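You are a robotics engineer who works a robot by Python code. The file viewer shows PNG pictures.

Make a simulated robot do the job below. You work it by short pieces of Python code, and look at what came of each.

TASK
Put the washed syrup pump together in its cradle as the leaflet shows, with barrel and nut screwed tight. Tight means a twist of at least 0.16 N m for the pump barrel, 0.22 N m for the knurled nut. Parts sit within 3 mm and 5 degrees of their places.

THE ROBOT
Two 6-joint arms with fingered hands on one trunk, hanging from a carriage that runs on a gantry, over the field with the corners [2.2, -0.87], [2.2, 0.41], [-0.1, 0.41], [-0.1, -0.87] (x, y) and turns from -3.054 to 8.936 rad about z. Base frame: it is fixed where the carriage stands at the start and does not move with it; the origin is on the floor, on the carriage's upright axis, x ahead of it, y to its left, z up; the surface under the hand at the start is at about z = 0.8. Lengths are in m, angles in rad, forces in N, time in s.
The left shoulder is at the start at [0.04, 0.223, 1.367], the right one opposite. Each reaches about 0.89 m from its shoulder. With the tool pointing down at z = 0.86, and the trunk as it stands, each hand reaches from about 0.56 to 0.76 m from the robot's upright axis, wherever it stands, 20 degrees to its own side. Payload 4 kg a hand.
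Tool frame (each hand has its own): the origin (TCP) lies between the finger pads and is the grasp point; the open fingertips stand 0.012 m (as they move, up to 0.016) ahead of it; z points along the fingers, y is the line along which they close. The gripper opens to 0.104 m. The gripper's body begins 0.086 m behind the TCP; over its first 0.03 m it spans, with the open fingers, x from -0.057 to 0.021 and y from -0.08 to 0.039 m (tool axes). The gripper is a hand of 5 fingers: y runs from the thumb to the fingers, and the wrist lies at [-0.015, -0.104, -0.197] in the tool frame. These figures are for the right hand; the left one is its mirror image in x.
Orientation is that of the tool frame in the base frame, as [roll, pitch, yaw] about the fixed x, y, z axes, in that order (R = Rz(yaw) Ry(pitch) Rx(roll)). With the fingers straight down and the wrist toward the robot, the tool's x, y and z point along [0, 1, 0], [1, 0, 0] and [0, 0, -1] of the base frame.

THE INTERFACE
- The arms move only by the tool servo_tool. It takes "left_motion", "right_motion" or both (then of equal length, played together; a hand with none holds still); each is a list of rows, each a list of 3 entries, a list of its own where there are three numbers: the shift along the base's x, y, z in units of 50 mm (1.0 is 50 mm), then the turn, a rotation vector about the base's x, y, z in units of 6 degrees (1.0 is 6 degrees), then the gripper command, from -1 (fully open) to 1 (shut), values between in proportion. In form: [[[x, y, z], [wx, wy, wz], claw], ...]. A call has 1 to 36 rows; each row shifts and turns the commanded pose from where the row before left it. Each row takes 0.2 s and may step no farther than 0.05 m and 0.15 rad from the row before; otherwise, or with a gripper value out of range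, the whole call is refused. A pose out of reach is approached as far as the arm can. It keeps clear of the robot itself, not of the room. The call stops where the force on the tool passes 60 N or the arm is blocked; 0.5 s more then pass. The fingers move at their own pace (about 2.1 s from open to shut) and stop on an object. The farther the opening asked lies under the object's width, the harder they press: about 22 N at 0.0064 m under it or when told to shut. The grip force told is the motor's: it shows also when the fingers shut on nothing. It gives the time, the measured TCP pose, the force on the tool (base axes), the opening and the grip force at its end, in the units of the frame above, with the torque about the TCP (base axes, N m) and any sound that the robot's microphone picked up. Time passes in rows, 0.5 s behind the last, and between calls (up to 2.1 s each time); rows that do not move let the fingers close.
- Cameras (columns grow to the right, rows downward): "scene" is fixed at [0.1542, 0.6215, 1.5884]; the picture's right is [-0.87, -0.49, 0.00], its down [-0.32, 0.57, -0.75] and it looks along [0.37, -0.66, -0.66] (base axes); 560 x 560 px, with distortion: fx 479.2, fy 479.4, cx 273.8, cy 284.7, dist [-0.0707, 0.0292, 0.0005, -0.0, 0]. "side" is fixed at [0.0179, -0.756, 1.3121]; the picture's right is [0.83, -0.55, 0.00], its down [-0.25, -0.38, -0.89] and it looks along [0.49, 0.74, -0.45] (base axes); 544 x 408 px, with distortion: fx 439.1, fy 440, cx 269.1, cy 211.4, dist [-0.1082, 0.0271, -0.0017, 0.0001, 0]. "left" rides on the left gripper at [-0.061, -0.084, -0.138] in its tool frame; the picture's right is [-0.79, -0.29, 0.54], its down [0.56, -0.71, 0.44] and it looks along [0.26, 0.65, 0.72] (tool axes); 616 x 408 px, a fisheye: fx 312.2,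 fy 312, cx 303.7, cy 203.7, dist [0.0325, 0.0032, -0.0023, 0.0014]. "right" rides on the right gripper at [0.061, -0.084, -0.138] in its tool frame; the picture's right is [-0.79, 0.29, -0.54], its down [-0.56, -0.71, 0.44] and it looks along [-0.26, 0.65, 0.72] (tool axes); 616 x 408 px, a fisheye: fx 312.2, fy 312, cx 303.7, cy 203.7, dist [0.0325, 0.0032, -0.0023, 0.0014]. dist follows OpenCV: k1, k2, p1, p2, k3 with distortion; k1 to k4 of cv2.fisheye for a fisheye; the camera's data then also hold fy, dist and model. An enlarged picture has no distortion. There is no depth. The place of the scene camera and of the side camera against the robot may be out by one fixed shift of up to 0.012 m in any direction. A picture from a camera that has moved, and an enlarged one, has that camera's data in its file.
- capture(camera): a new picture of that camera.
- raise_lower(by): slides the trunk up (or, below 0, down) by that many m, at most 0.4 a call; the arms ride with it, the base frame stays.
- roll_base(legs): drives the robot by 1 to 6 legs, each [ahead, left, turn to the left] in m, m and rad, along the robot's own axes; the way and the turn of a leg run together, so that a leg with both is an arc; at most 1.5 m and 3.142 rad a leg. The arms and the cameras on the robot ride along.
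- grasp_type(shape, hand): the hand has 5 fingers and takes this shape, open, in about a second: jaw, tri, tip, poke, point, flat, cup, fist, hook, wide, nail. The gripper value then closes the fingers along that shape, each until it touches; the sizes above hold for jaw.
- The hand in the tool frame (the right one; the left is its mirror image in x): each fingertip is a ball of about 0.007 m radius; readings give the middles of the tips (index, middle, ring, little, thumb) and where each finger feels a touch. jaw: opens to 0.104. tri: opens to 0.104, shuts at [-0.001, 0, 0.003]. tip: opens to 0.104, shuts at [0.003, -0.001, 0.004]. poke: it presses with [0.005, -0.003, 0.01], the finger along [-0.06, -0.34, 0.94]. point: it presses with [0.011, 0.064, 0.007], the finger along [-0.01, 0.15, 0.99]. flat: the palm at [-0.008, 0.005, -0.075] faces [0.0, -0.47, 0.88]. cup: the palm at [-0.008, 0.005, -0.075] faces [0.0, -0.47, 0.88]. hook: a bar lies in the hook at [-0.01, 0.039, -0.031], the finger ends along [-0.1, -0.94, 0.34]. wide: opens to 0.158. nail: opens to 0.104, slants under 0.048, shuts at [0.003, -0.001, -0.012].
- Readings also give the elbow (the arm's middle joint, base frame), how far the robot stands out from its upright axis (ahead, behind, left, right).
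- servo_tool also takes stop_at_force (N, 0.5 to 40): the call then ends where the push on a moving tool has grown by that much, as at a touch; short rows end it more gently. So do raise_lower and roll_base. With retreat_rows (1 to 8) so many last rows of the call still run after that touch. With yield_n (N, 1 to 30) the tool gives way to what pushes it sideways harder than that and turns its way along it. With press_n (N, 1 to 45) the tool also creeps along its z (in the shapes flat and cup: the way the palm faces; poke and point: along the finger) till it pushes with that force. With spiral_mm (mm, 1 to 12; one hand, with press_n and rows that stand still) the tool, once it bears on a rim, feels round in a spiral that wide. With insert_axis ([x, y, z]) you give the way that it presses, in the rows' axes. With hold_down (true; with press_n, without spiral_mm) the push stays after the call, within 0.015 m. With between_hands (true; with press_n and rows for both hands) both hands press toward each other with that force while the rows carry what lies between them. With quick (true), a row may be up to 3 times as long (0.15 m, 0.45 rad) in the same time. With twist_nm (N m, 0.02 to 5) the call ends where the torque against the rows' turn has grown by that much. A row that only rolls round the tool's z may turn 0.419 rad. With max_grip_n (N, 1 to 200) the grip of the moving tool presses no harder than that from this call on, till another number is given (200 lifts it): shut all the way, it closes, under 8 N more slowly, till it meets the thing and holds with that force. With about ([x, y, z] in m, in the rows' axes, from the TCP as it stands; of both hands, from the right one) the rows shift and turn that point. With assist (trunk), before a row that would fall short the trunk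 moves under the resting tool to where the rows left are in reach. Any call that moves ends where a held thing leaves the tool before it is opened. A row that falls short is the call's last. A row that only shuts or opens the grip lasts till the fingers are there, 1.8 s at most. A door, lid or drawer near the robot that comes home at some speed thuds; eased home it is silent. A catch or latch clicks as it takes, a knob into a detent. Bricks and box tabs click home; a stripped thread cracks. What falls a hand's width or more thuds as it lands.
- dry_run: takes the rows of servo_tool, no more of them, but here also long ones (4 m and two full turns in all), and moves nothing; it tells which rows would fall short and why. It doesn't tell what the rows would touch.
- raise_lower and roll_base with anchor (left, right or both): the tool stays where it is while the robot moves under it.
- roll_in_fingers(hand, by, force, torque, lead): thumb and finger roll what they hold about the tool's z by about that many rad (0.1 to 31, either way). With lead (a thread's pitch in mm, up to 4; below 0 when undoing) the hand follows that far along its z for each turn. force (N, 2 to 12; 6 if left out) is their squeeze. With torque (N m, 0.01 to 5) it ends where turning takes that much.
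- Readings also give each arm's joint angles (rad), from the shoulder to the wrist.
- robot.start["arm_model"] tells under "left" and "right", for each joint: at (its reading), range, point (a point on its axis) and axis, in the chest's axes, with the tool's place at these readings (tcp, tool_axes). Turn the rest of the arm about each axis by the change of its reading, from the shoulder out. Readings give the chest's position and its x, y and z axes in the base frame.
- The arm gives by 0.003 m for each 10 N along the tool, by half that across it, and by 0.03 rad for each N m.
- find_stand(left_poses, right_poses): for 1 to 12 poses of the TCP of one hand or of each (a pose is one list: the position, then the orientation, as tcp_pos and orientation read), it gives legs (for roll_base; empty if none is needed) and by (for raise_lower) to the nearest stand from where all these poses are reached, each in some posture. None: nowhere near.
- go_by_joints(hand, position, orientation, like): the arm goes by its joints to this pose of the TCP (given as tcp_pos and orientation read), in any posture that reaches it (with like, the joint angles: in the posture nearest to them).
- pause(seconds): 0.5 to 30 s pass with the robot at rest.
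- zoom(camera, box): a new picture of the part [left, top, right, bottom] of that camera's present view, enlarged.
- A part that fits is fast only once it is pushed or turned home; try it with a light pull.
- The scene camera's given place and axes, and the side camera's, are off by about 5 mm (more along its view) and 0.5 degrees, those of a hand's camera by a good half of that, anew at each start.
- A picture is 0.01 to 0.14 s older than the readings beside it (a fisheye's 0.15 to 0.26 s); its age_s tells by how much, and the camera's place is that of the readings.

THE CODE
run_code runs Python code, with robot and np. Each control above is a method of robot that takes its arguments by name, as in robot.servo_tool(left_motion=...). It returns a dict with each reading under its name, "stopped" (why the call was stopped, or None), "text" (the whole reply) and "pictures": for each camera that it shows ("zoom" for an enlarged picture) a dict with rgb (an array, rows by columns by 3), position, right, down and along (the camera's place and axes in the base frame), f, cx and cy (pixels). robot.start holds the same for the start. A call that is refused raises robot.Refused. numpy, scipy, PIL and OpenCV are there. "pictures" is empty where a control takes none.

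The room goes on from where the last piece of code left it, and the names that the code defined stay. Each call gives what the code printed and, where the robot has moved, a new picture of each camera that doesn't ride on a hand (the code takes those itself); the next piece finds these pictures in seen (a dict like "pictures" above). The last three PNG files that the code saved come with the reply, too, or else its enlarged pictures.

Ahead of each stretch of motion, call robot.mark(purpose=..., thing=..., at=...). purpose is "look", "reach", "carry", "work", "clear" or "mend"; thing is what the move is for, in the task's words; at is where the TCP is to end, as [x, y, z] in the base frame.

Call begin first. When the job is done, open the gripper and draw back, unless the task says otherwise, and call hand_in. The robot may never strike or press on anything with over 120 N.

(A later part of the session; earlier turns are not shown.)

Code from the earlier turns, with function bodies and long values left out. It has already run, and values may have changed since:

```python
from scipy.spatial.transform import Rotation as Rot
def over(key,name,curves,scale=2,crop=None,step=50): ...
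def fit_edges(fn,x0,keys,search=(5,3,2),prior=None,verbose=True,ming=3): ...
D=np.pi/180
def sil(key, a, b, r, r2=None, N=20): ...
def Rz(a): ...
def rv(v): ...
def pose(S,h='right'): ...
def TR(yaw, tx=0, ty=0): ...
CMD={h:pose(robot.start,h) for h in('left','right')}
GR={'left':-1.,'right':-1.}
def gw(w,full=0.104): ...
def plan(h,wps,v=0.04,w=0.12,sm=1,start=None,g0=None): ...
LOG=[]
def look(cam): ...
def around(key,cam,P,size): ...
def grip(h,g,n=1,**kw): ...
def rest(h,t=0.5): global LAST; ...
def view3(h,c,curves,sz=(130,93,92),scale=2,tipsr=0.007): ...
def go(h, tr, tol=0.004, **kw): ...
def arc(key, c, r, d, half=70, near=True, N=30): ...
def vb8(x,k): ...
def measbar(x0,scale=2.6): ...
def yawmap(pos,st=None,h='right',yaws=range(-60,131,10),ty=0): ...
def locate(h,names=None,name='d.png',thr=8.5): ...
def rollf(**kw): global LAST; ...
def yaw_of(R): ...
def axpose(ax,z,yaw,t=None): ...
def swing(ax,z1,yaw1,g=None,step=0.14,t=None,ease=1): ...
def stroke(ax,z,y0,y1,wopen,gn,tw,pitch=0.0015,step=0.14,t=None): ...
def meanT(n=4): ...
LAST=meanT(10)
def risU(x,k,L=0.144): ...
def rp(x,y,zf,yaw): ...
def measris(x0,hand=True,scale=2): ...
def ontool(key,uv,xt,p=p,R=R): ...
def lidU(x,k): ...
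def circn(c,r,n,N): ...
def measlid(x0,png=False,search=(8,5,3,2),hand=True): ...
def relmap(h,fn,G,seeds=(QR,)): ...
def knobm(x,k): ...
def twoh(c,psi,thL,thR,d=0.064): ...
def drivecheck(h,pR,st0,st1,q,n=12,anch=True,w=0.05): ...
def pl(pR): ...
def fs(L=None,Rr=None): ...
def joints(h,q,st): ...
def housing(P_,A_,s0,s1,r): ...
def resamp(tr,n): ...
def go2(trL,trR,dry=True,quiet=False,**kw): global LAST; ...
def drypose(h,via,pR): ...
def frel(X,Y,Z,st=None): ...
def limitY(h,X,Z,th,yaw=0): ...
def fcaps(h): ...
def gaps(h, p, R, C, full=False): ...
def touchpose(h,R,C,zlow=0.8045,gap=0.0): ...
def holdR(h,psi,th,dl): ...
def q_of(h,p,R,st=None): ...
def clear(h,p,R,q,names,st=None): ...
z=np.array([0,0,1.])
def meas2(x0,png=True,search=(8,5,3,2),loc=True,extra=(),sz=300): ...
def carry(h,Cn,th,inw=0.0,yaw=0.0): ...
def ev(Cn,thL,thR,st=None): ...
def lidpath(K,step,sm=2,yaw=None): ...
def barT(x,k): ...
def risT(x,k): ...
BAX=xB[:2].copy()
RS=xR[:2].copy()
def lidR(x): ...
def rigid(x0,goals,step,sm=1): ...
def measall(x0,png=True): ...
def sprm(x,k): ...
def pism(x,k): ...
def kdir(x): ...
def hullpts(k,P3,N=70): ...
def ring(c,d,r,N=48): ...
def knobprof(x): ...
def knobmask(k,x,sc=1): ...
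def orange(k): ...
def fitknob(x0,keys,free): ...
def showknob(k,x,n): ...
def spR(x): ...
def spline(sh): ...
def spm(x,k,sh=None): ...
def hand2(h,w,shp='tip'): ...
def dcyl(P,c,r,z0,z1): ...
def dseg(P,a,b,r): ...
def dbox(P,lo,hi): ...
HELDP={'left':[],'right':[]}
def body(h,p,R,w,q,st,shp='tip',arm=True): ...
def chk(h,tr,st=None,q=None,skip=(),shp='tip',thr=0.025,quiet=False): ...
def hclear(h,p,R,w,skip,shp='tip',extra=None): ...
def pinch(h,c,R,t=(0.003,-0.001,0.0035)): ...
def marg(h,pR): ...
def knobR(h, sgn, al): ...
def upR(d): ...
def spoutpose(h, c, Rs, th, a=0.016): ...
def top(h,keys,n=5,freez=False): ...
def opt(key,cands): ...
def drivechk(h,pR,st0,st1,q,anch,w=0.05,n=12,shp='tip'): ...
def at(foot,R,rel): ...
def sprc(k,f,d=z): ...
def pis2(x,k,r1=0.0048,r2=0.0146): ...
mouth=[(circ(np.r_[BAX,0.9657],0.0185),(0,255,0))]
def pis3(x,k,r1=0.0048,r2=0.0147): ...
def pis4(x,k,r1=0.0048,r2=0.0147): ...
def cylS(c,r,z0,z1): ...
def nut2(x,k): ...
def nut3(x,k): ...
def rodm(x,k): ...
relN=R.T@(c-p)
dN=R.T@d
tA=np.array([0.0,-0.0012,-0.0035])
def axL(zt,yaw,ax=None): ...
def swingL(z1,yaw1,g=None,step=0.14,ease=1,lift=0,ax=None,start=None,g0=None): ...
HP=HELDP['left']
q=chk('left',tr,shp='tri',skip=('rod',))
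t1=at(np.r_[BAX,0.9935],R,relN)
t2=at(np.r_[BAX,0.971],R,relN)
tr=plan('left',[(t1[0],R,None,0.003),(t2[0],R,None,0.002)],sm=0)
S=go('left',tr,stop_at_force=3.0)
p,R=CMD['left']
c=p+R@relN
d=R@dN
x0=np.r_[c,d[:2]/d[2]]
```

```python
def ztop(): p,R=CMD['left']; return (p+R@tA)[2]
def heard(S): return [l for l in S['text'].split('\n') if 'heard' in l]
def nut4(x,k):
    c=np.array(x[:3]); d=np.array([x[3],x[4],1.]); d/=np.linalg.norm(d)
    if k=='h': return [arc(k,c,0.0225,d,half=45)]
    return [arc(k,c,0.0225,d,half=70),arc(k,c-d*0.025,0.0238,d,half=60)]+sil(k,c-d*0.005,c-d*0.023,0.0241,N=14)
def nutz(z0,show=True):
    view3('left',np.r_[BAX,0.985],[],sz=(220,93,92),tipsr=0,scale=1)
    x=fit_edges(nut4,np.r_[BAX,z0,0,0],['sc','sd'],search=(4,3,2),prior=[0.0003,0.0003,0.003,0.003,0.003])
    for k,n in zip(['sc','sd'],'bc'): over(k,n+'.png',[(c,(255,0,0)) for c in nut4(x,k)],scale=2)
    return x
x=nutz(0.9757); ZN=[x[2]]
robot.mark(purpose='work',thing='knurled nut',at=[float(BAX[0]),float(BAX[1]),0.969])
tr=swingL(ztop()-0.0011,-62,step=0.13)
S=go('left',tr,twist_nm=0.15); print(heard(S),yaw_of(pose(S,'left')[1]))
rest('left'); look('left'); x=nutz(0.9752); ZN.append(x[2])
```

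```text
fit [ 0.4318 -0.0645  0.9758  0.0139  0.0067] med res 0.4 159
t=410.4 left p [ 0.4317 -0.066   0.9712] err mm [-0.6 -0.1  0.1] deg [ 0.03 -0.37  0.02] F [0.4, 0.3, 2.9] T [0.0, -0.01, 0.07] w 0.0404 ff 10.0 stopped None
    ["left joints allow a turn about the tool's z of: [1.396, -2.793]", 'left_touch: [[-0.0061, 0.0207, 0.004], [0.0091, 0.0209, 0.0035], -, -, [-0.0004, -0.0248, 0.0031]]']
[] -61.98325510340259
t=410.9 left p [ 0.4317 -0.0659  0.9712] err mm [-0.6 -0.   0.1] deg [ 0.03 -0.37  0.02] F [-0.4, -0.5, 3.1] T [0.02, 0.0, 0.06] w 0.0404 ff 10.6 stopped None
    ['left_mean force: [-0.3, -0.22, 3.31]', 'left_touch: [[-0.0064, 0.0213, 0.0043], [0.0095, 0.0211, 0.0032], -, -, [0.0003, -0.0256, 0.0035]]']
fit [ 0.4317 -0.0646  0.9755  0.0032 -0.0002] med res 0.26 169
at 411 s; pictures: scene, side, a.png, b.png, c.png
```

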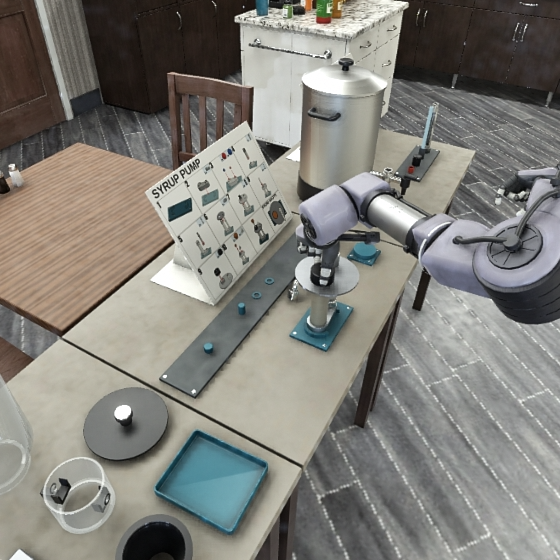

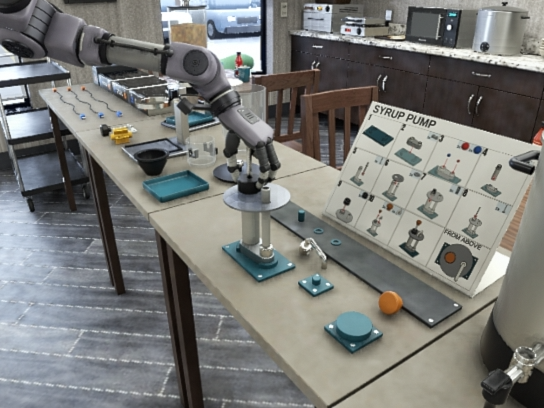

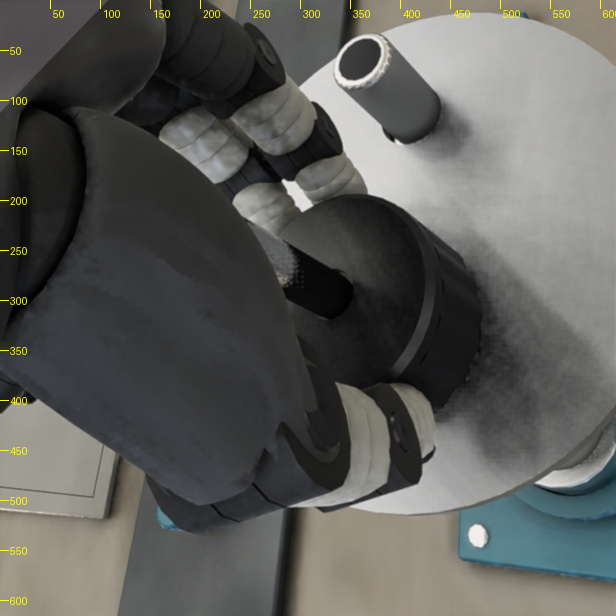

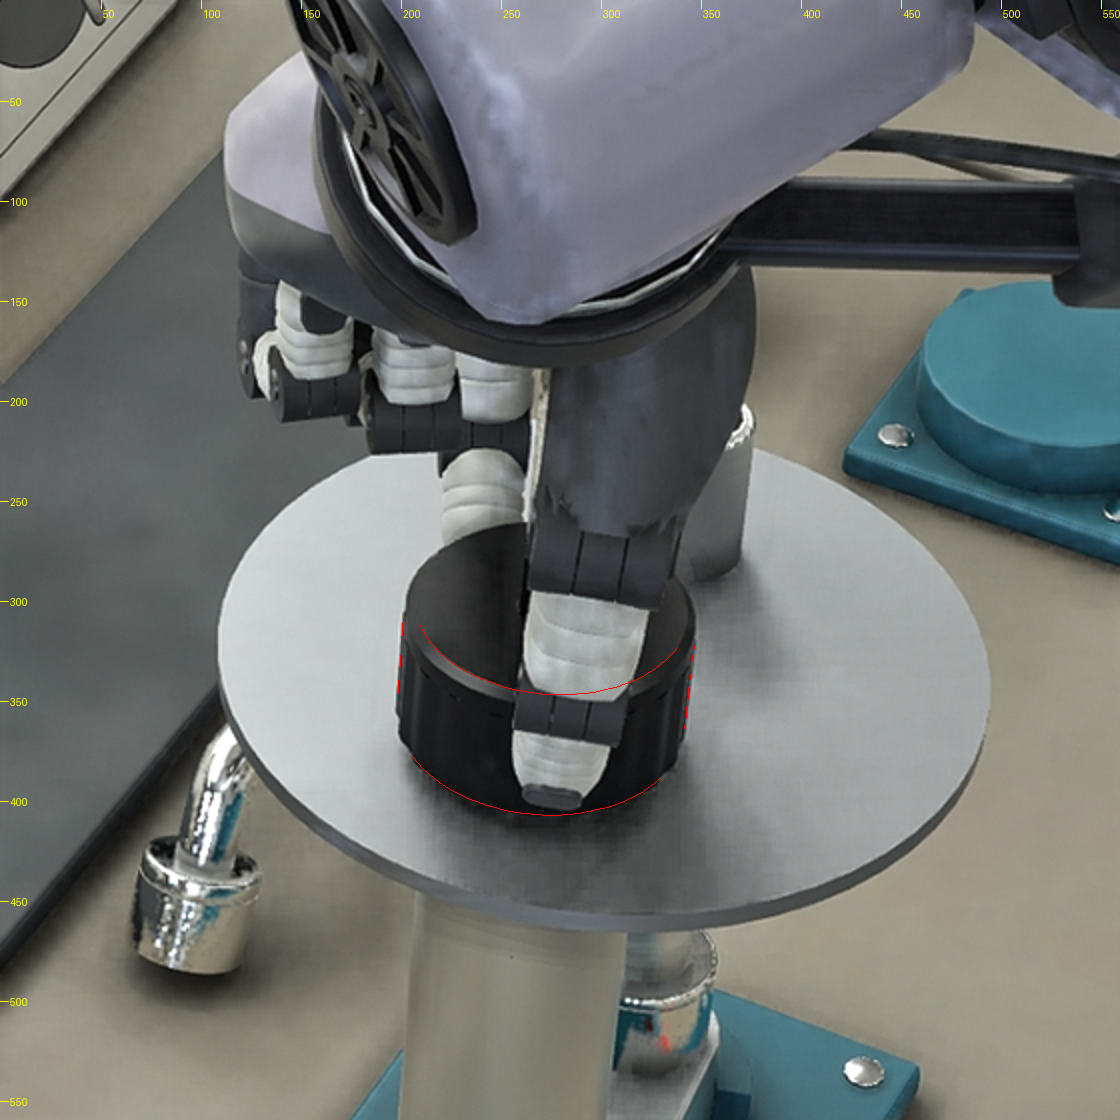

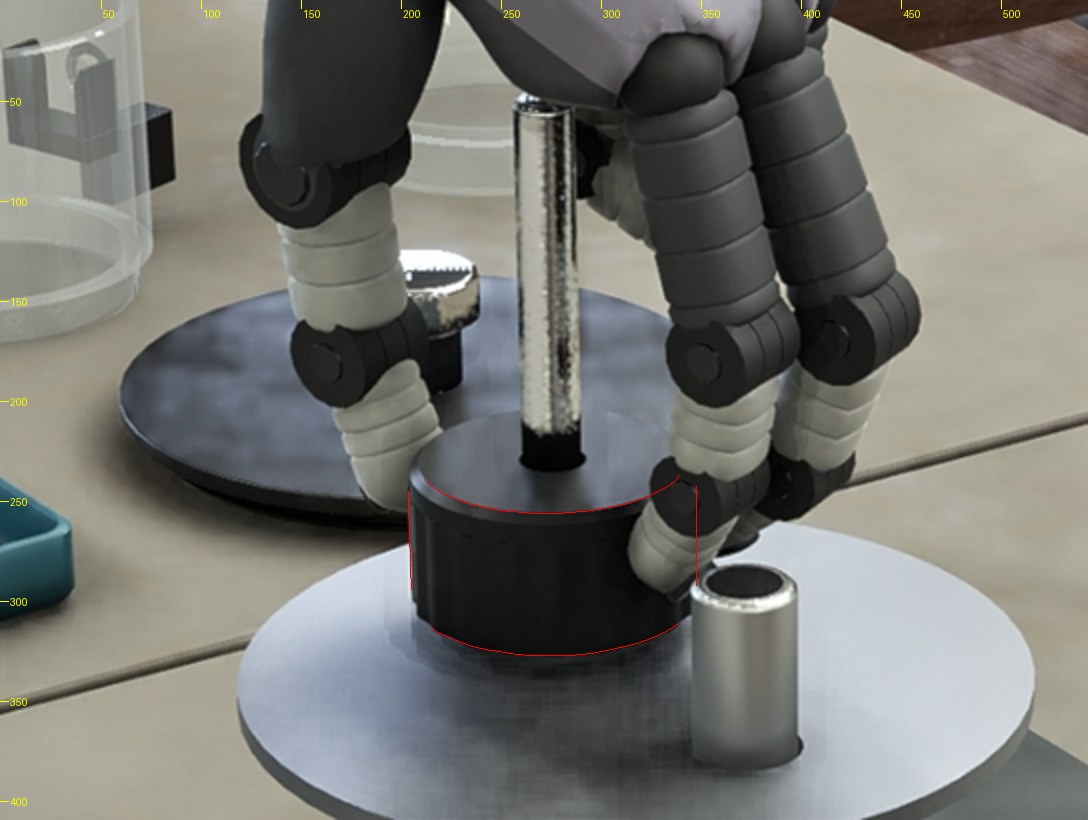

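```python
def strokeL(zn,y0=82,y1=-62,gn=10,tw=0.15,step=0.13,wopen=0.055,pitch=0.0015):
    S=grip('left',gw(wopen),quiet=True)
    S=go('left',swingL(zn,y0,step=0.145),quiet=True)
    if S is None or S['stopped']: print('STOP',S and S['stopped']); return S
    S=grip('left',1.0,max_grip_n=gn)
    S=go('left',swingL(zn-pitch*(y0-y1)/360-0.0001,y1,step=step),twist_nm=tw)
    print('   yaw',round(yaw_of(pose(S,'left')[1]),1),heard(S)); return S
S=strokeL(0.9755)
look('left'); x=nutz(0.9748); ZN.append(x[2])
if not S['stopped']:
    S=strokeL(x[2]+0.0002); look('left'); x=nutz(x[2]-0.0006); ZN.append(x[2])
print(ZN)
```

```text
t=418.0 left p [ 0.4306 -0.0623  0.9731] err mm [-1.3  1.3  1.1] deg [ 0.09 -0.01  0.29] F [0.1, 0.0, 0.4] T [0.02, 0.01, 0.0] w 0.0413 ff 9.7 stopped None
    ["left joints allow a turn about the tool's z of: [3.84, -0.175]", 'left_mean force: [0.0, 0.3, 0.19]', 'left_touch: [[-0.007, 0.0211, 0.0042], [0.0085, 0.0189, 0.0035], -, -, [-0.0003, -0.0269, 0.0031]]']
t=422.7 left p [ 0.4323 -0.0649  0.9726] err mm [-0.   1.   1.3] deg [-0.18 -0.23  0.36] F [2.8, -1.4, 1.0] T [-0.04, -0.01, 0.01] w 0.0386 ff 9.6 stopped None
    ["left joints allow a turn about the tool's z of: [1.396, -2.793]", 'left_touch: [[-0.0067, 0.0217, 0.0042], [0.0081, 0.0189, 0.0038], -, -, [-0.001, -0.0263, 0.003]]']
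   yaw -61.6 []
fit [ 0.4294 -0.0647  0.9754 -0.0412  0.0074] med res 0.51 130
t=429.9 left p [ 0.4292 -0.062   0.9721] err mm [-2.7  1.6  0. ] deg [0.16 0.04 0.17] F [0.5, 0.9, 0.4] T [-0.03, -0.01, 0.01] w 0.0395 ff 9.8 stopped None
    ["left joints allow a turn about the tool's z of: [3.84, -0.175]", 'left_mean force: [0.08, -0.04, 0.1]', 'left_touch: [[-0.0064, 0.0203, 0.0042], [0.008, 0.0188, 0.0038], -, -, [0.0008, -0.0247, 0.0031]]']
t=434.5 left p [ 0.4298 -0.0653  0.9722] err mm [-2.5  0.6  0.8] deg [-0.12 -0.58  0.07] F [1.8, -1.2, 0.1] T [-0.04, -0.05, 0.03] w 0.0385 ff 10.0 stopped None
    ["left joints allow a turn about the tool's z of: [1.396, -2.793]", 'left_touch: [[-0.0075, 0.0206, 0.0039], [0.0081, 0.0203, 0.0044], -, -, [-0.0018, -0.0249, 0.0026]]']
   yaw -61.9 []
fit [ 0.4304 -0.064   0.9745 -0.0453 -0.0094] med res 0.58 138
[np.float64(0.9758464012484749), np.float64(0.9755181504604274), np.float64(0.9753622502812657), np.float64(0.9744950144627145)]
at 434 s; pictures: scene, side, a.png, b.png, c.png
```

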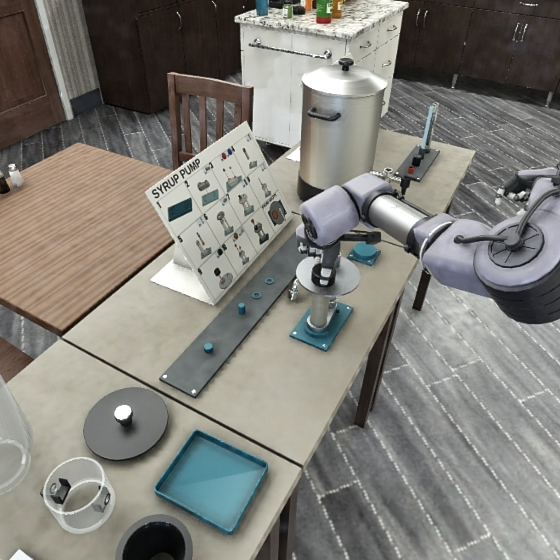

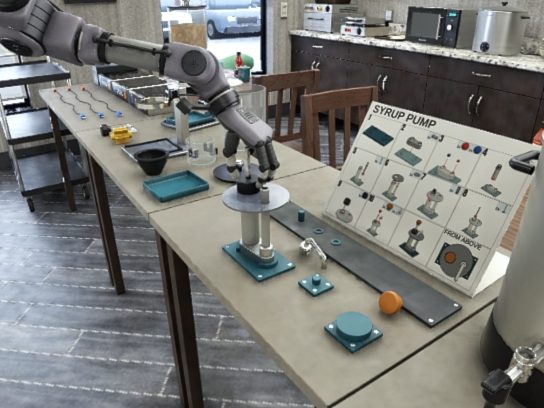

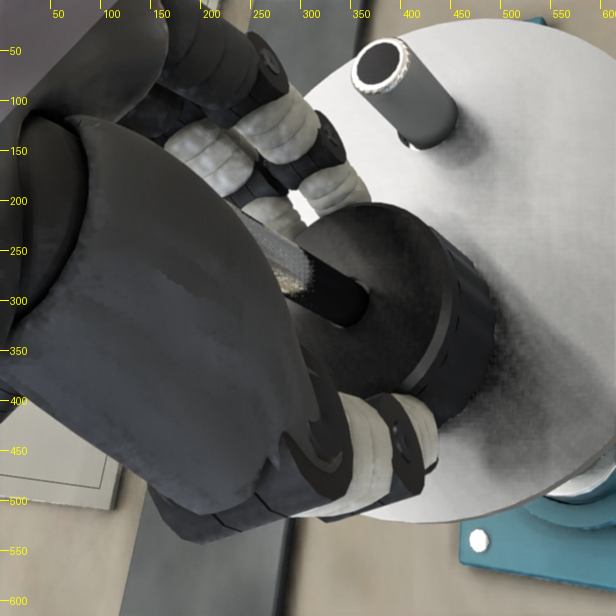

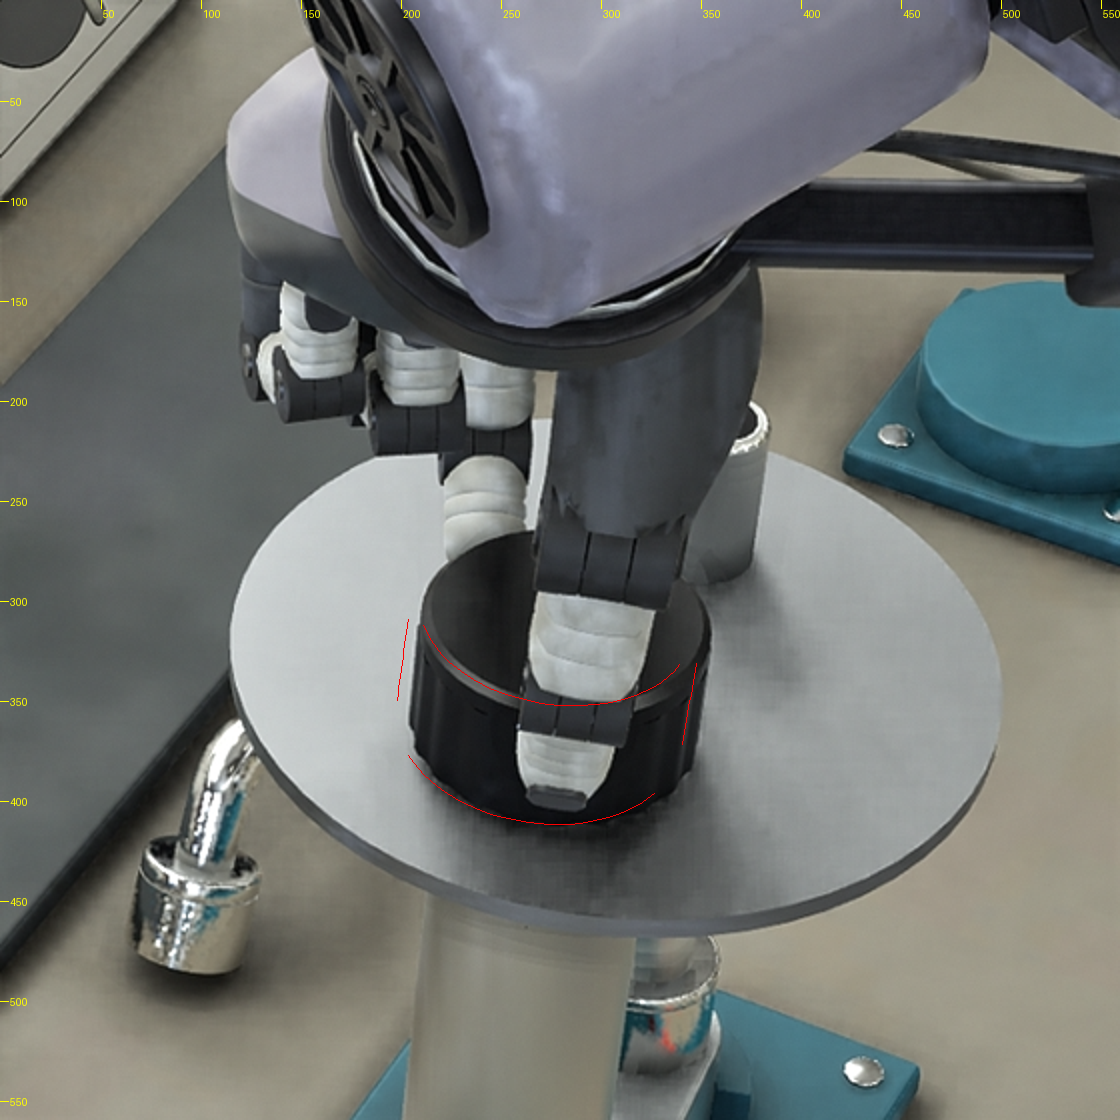

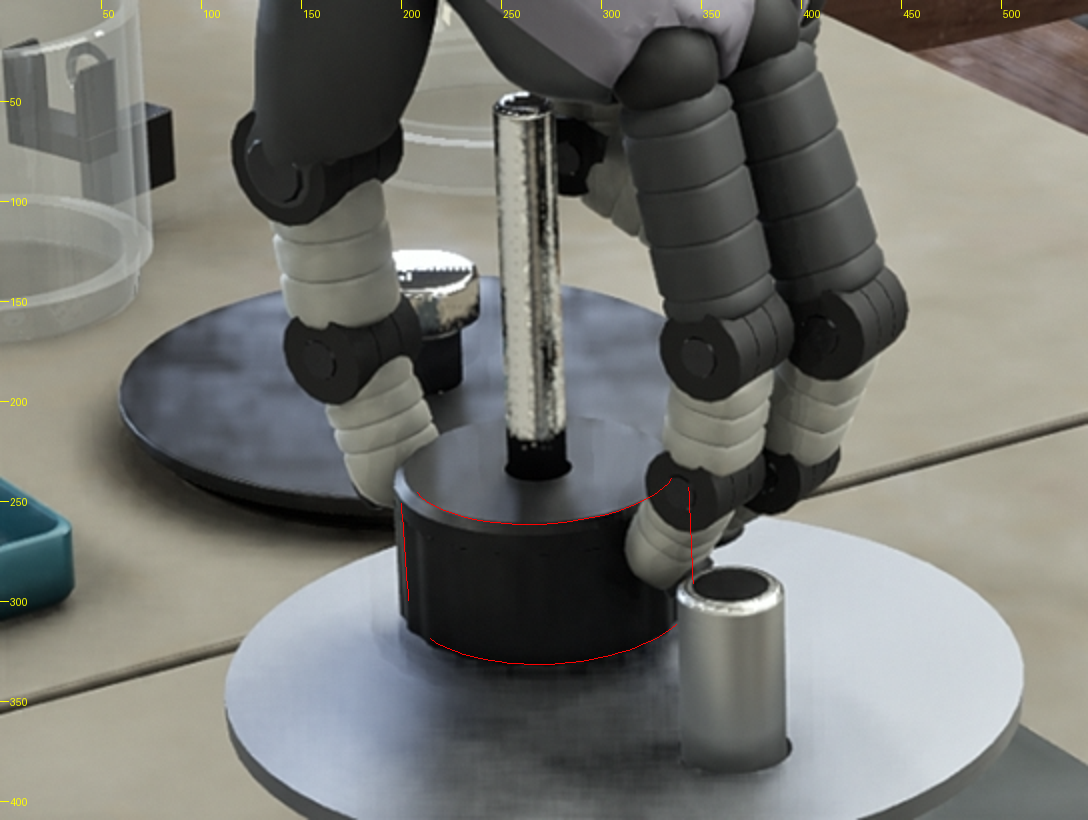

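```python
around('b1','scene',np.r_[0.431,-0.09,0.84],93); around('b2','side',np.r_[0.431,-0.09,0.86],92)
cv=lambda k:[(c,(255,0,0)) for c in sil(k,np.r_[BAX,0.85],np.r_[BAX,0.92],0.0185)+sil(k,np.r_[RS,0.86],np.r_[RS,0.97],0.0085)]
over('b1','b.png',cv('b1'),scale=2); over('b2','c.png',cv('b2'),scale=2)
locate('left',name='e.png')
for S in LOG[-14:]:
    p,R=pose(S,'left'); print(S['clock'],(p+R@tA).round(4),round(yaw_of(R),1),S['left_width'],S['left_force'],S['left_torque'])
print(LOG[-1]['text'][:1500])
```

```text
locate [ 0.4301 -0.0641  0.9717] -read [ 0.3  1.2 -0.5] -cmd [-2.2  1.7  0.3] [('c_pp', 0.9), ('c_mp', 9.0)]
401.8 [ 0.4301 -0.0651  0.9968] 81.7 0.0393 [0.0, 0.2, -0.3] [0.03, -0.03, -0.01]
402.3 [ 0.43   -0.0651  0.9967] 81.7 0.0393 [-0.6, 0.8, 0.0] [0.01, 0.0, -0.02]
405.3 [ 0.4311 -0.0646  0.9759] 81.7 0.0402 [-0.7, -0.6, 1.9] [0.02, -0.07, 0.01]
405.9 [ 0.4309 -0.0644  0.976 ] 81.7 0.0402 [-0.3, -0.9, 0.9] [-0.01, 0.01, 0.0]
410.4 [ 0.4311 -0.0649  0.9747] -62.0 0.0404 [0.4, 0.3, 2.9] [0.0, -0.01, 0.07]
410.9 [ 0.4311 -0.0648  0.9747] -62.0 0.0404 [-0.4, -0.5, 3.1] [0.02, 0.0, 0.06]
412.4 [ 0.4304 -0.0649  0.9739] -61.9 0.0556 [-0.9, 0.1, 0.3] [0.01, 0.0, 0.02]
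416.7 [ 0.4304 -0.0639  0.9767] 82.4 0.0558 [-0.1, -0.4, 0.1] [0.0, 0.01, 0.0]
418.0 [ 0.4304 -0.0635  0.9766] 82.3 0.0413 [0.1, 0.0, 0.4] [0.02, 0.01, 0.0]
422.7 [ 0.4317 -0.0638  0.9761] -61.6 0.0386 [2.8, -1.4, 1.0] [-0.04, -0.01, 0.01]
424.2 [ 0.4296 -0.0643  0.9751] -61.6 0.0561 [-0.5, -0.1, -0.4] [0.0, 0.01, -0.02]
428.4 [ 0.429  -0.0633  0.9759] 82.4 0.056 [1.0, 0.0, 0.4] [-0.01, -0.02, -0.02]
429.9 [ 0.429  -0.0632  0.9756] 82.2 0.0395 [0.5, 0.9, 0.4] [-0.03, -0.01, 0.01]
434.5 [ 0.4292 -0.0642  0.9757] -61.9 0.0385 [1.8, -1.2, 0.1] [-0.04, -0.05, 0.03]
clock: 434.5
left_tcp_pos: [0.4298, -0.0653, 0.9722]
left_orientation: [3.135, -0.008, 0.49]
left_force: [1.8, -1.2, 0.1]
left_torque: [-0.04, -0.05, 0.03]
left_width: 0.0385
left_finger_force: 10.0
left_shape: tri
left_fingertips: [[-0.0079, 0.0259, 0.0037], [0.0107, 0.0245, 0.0037], [0.0268, -0.0042, -0.066], [0.0423, -0.0065, -0.0712], [-0.0003, -0.0304, 0.0029]]
left_touch: [[-0.0075, 0.0206, 0.0039], [0.0081, 0.0203, 0.0044], -, -, [-0.0018, -0.0249, 0.0026]]
left_joint angles: [-0.374, 0.956, 0.0, 1.868, 1.22, -0.791, -0.567]
left_elbow: [0.1091, 0.1542, 1.2642]
right_tcp_pos: [0.1418, -0.5999, 0.9232]
right_orientation: [-3.139, -0.702, 1.135]
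right_force: [-1.0, 0.2, 0.7]
right_torque: [-0.01, 0.02, -0.02]
right_width: 0.0499
right_finger_force: 0.0
right_shape: tip
right_fingertips: [[0.0083, 0.0316, 0.0032], [-0.0101, -0.0046, -0.0476], [-0.0258, -0.007, -0.055], [-0.0418, -0.0098, -0.0619], [-0.0007, -0.0333, 0.0028]]
right_joint angles: [-0.424, 0.145, 0.0, 1.976, 0.812, -0.873, 0.038]
right_elbow: [-0.2775, -0.5216, 1.1383]
left joints allow a turn about the tool's z of: [1.396, -2.793]
trunk travel left (down, up): [-0.795, 0.005]
robot x, y, heading: [-0.0978, -0.3018, -0.439]
stands out: [0.439, 0.132, 0.58, 0.364]
chest position: [-0.098, -0.3029, 1.4629]
chest axes: [[0.9071, -0.421, 0.0003], [0.421, 0.9071, 0.0], [-0.0003, 0.0001, 1.0]]
at 434 s; pictures: b.png, c.png, e.png
```

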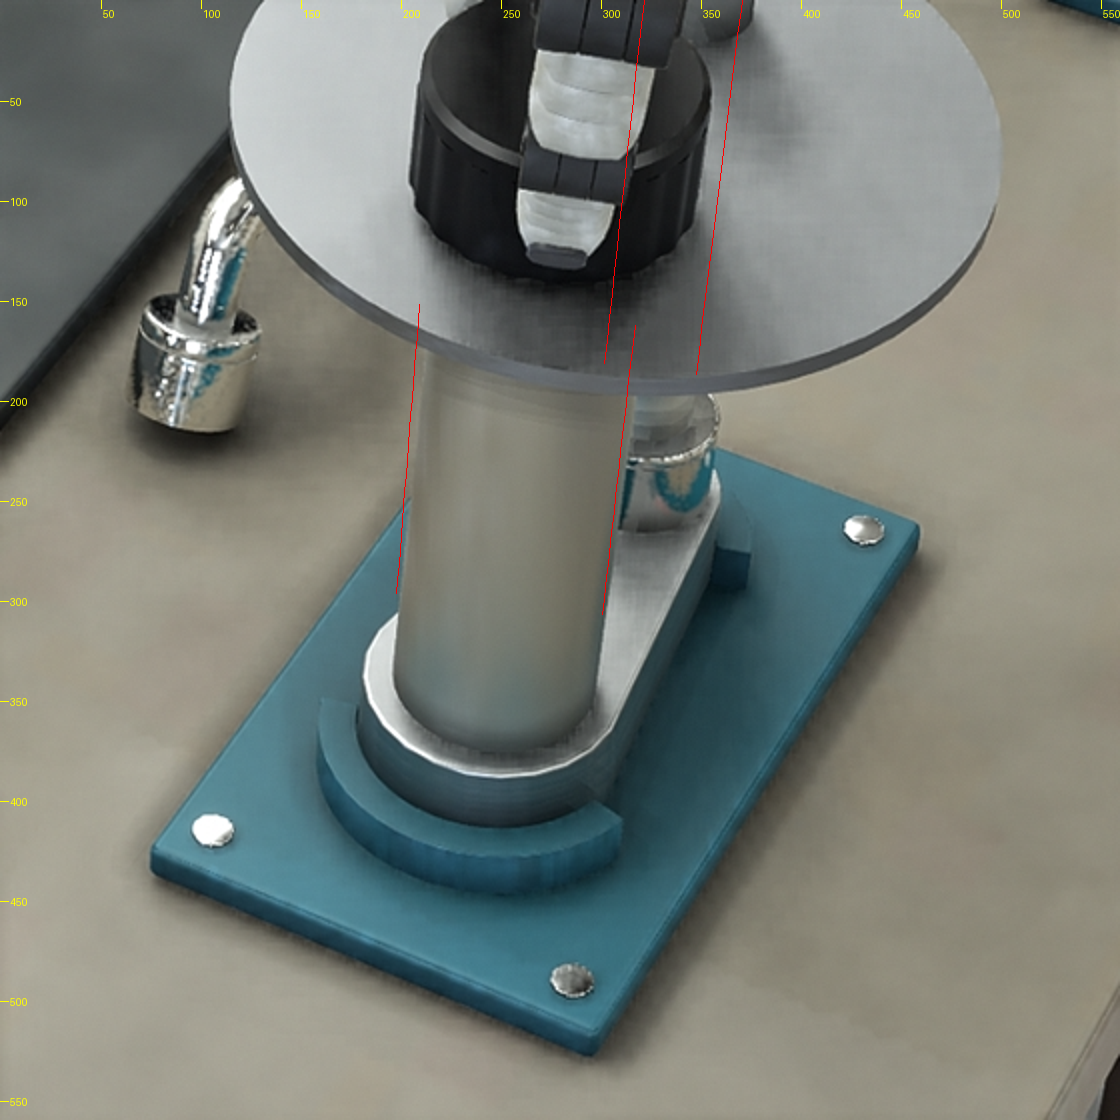

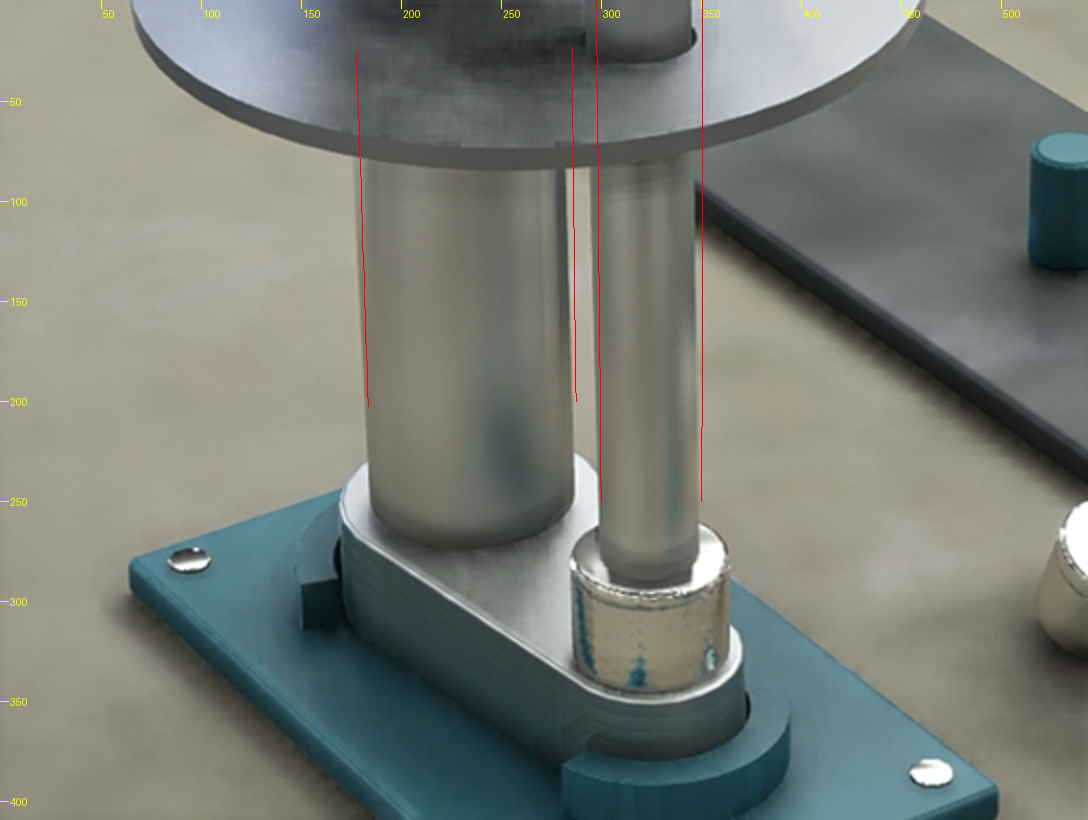

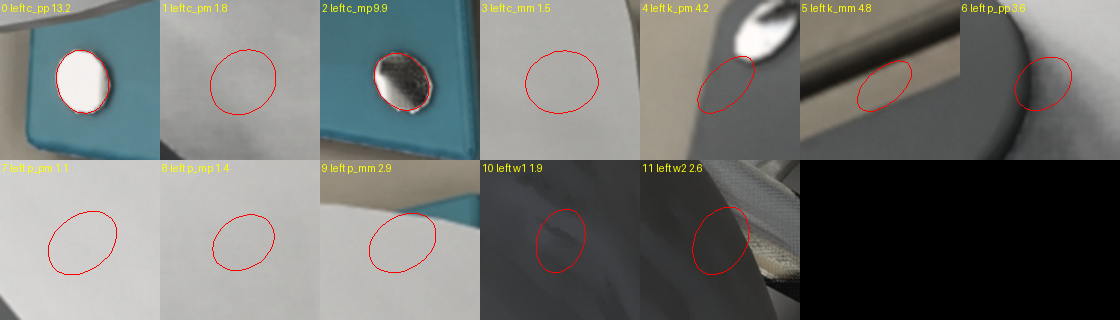

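```python
OFF=np.array([0.0008,0.0001,-0.0003])
def resyncL():
    p,R=pose(LAST,'left'); CMD['left']=(p+OFF,R)
def turnL(dyaw,dz,step=0.13,ease=1):
    p,R=CMD['left']; A=np.r_[BAX,0]; n=max(1,int(np.ceil(abs(dyaw)*D/step))); f=np.linspace(0,1,n+1)
    for k in range(ease): f=np.r_[f[0],f,f[-1]]; f=(f[1:]+f[:-1])/2
    return [(A+Rz(dyaw*D*x)@(p-A)+z*dz*x,Rz(dyaw*D*x)@R,GR['left']) for x in f]
def axr(S): p,R=pose(S,'left'); return (p+R@tA).round(4)
resyncL(); p,R=CMD['left']
robot.mark(purpose='mend',thing='knurled nut',at=[float(v) for v in p+[0.002,-0.0006,0]])
S=go('left',plan('left',[(p+np.array([0.0022,-0.0007,0]),R,None,0.001)],sm=0)); print(axr(S))
robot.mark(purpose='work',thing='knurled nut',at=[float(BAX[0]),float(BAX[1]),0.969])
S=grip('left',gw(0.055)); print(axr(S)); resyncL()
look('left'); x=nutz(0.9743); ZN.append(x[2])
around('b2','side',np.r_[0.431,-0.09,0.86],92); over('b2','d.png',cv('b2'),scale=2)
```

```text
t=435.3 left p [ 0.4318 -0.066   0.9721] err mm [-1.  -0.1  0.2] deg [ 0.  0. -0.] F [1.0, -0.4, 0.0] T [-0.06, 0.01, 0.03] w 0.0385 ff 10.4 stopped None
    ["left joints allow a turn about the tool's z of: [1.396, -2.793]", 'left_touch: [[-0.0079, 0.0216, 0.0036], [0.0084, 0.0196, 0.0038], -, -, [-0.0008, -0.0248, 0.0033]]']
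[ 0.4312 -0.0649  0.9756]
t=437.0 left p [ 0.4315 -0.0659  0.9721] err mm [-1.3  0.   0.2] deg [ 0.  0. -0.] F [-0.2, 0.0, -0.1] T [-0.02, -0.01, 0.01] w 0.0553 ff 0.1 stopped None
    ["left joints allow a turn about the tool's z of: [1.396, -2.793]", 'left_mean force: [0.69, -0.25, 0.01]']
[ 0.4309 -0.0648  0.9756]
fit [ 0.4316 -0.0645  0.9744  0.0009 -0.0003] med res 0.29 161
at 437 s; pictures: scene, side, b.png, c.png, d.png
```

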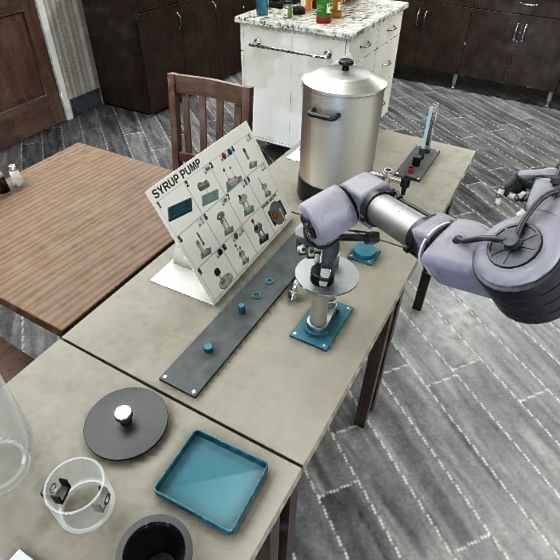

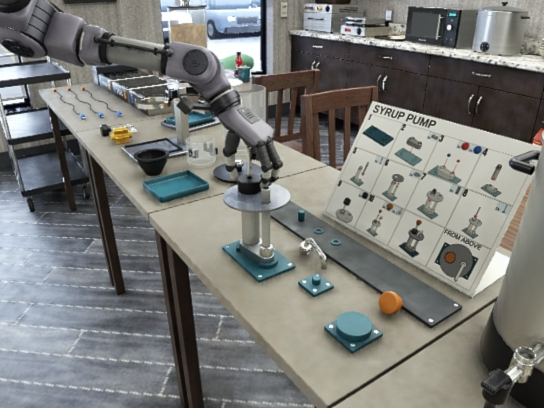

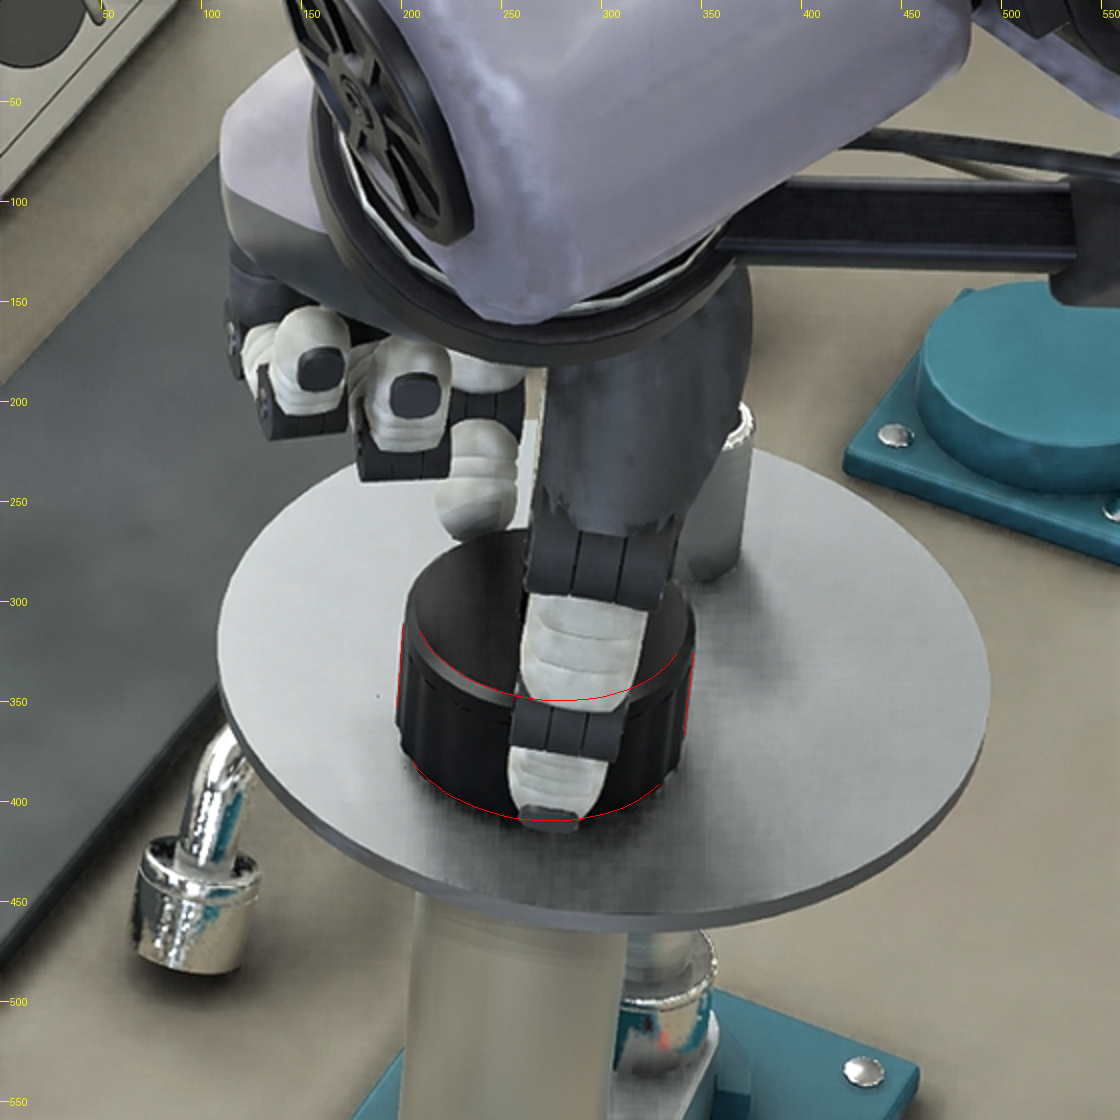

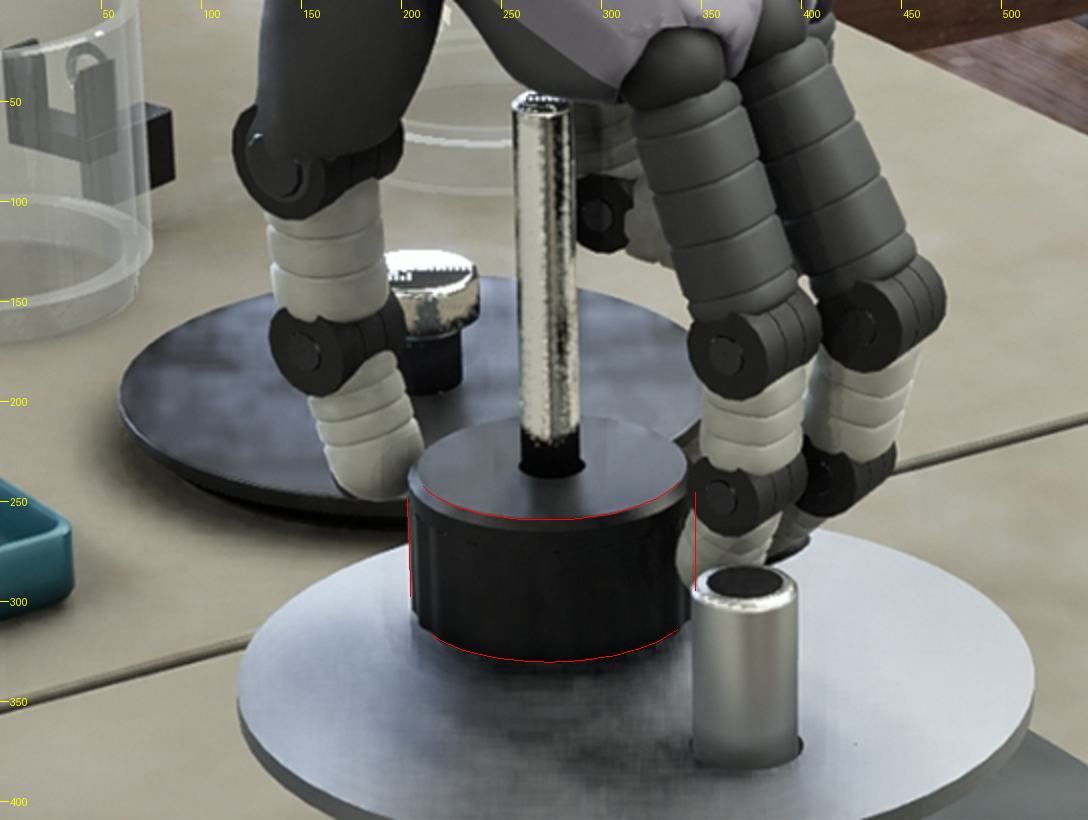

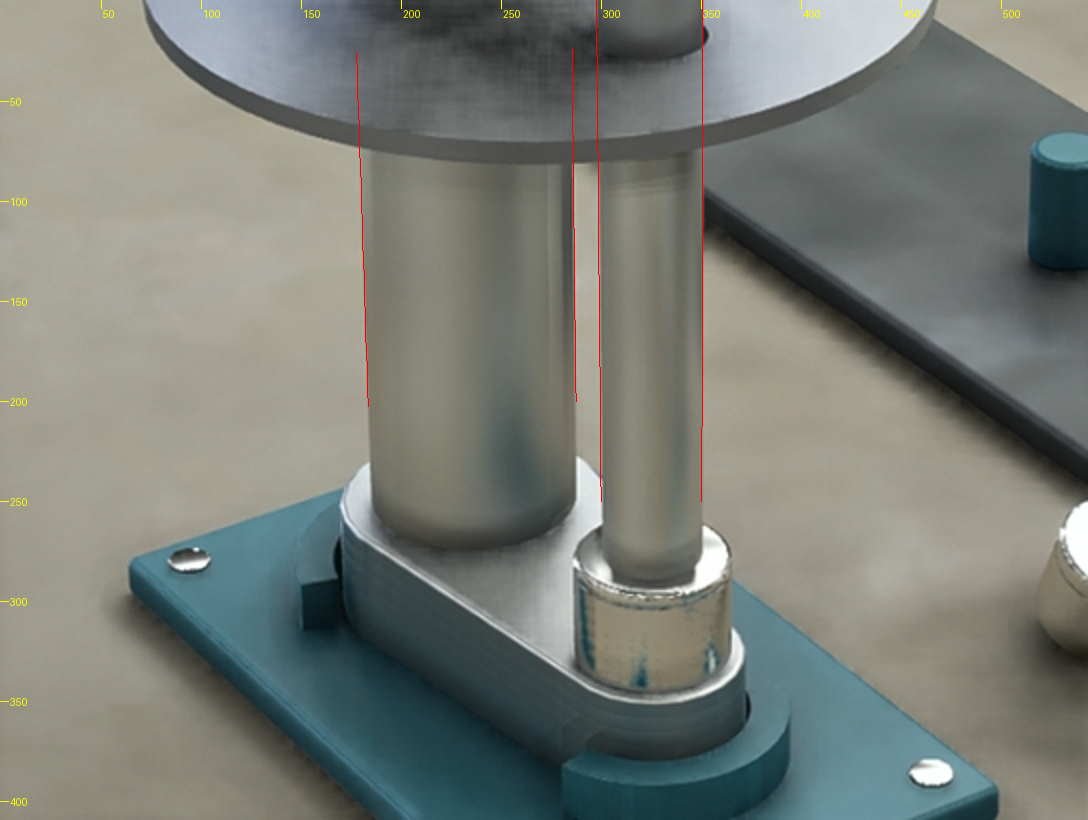

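```python
def addlin(tr,d):
    n=len(tr)-1; return [(p+np.array(d)*i/n,R,g) for i,(p,R,g) in enumerate(tr)]
def strokeL(zn,y0=82,y1=-62,gn=10,tw=0.15,step=0.13,wopen=0.055,pitch=0.0015):
    if GR['left']>0.9: S=grip('left',gw(wopen),quiet=True); print('open',axr(S))
    resyncL()
    S=go('left',addlin(swingL(zn-0.0005,y0,step=0.145),[0.0001,-0.0009,0]),quiet=True)
    if S is None or S['stopped']: print('STOP',S and S['stopped']); return S
    print('back',axr(S))
    S=grip('left',1.0,max_grip_n=gn,quiet=True); print('grip',axr(S),S['left_force'],S['left_touch']); resyncL()
    S=go('left',addlin(turnL(y1-y0,-pitch*(y0-y1)/360,step=step),[0.0002,0.0005,0]),twist_nm=tw)
    print('   yaw',round(yaw_of(pose(S,'left')[1]),1),axr(S),heard(S)); return S
S=strokeL(0.9744)
look('left'); x=nutz(0.9738); ZN.append(x[2])
```

```text
back [ 0.433  -0.064   0.9747]
grip [ 0.4332 -0.064   0.9746] [0.3, 0.1, 0.1] [[-0.0059, 0.0217, 0.0043], [0.0073, 0.0209, 0.0041], None, None, [-0.0009, -0.0241, 0.0028]]
t=447.0 left p [ 0.4297 -0.0674  0.9695] err mm [-1.5  0.1 -0.7] deg [ 0.22 -0.4   0.47] F [1.2, 3.1, 0.0] T [0.05, 0.02, 0.02] w 0.0376 ff 9.9 stopped None
    ["left joints allow a turn about the tool's z of: [1.396, -2.793]", 'left_touch: [[-0.0049, 0.02, 0.004], [0.01, 0.0206, 0.0047], -, -, [-0.0001, -0.0257, 0.0028]]']
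   yaw -61.6 [ 0.4291 -0.0664  0.973 ] []
fit [ 0.4308 -0.065   0.9739 -0.0004 -0.005 ] med res 0.3 166
at 447 s; pictures: scene, side, a.png, b.png, c.png
```

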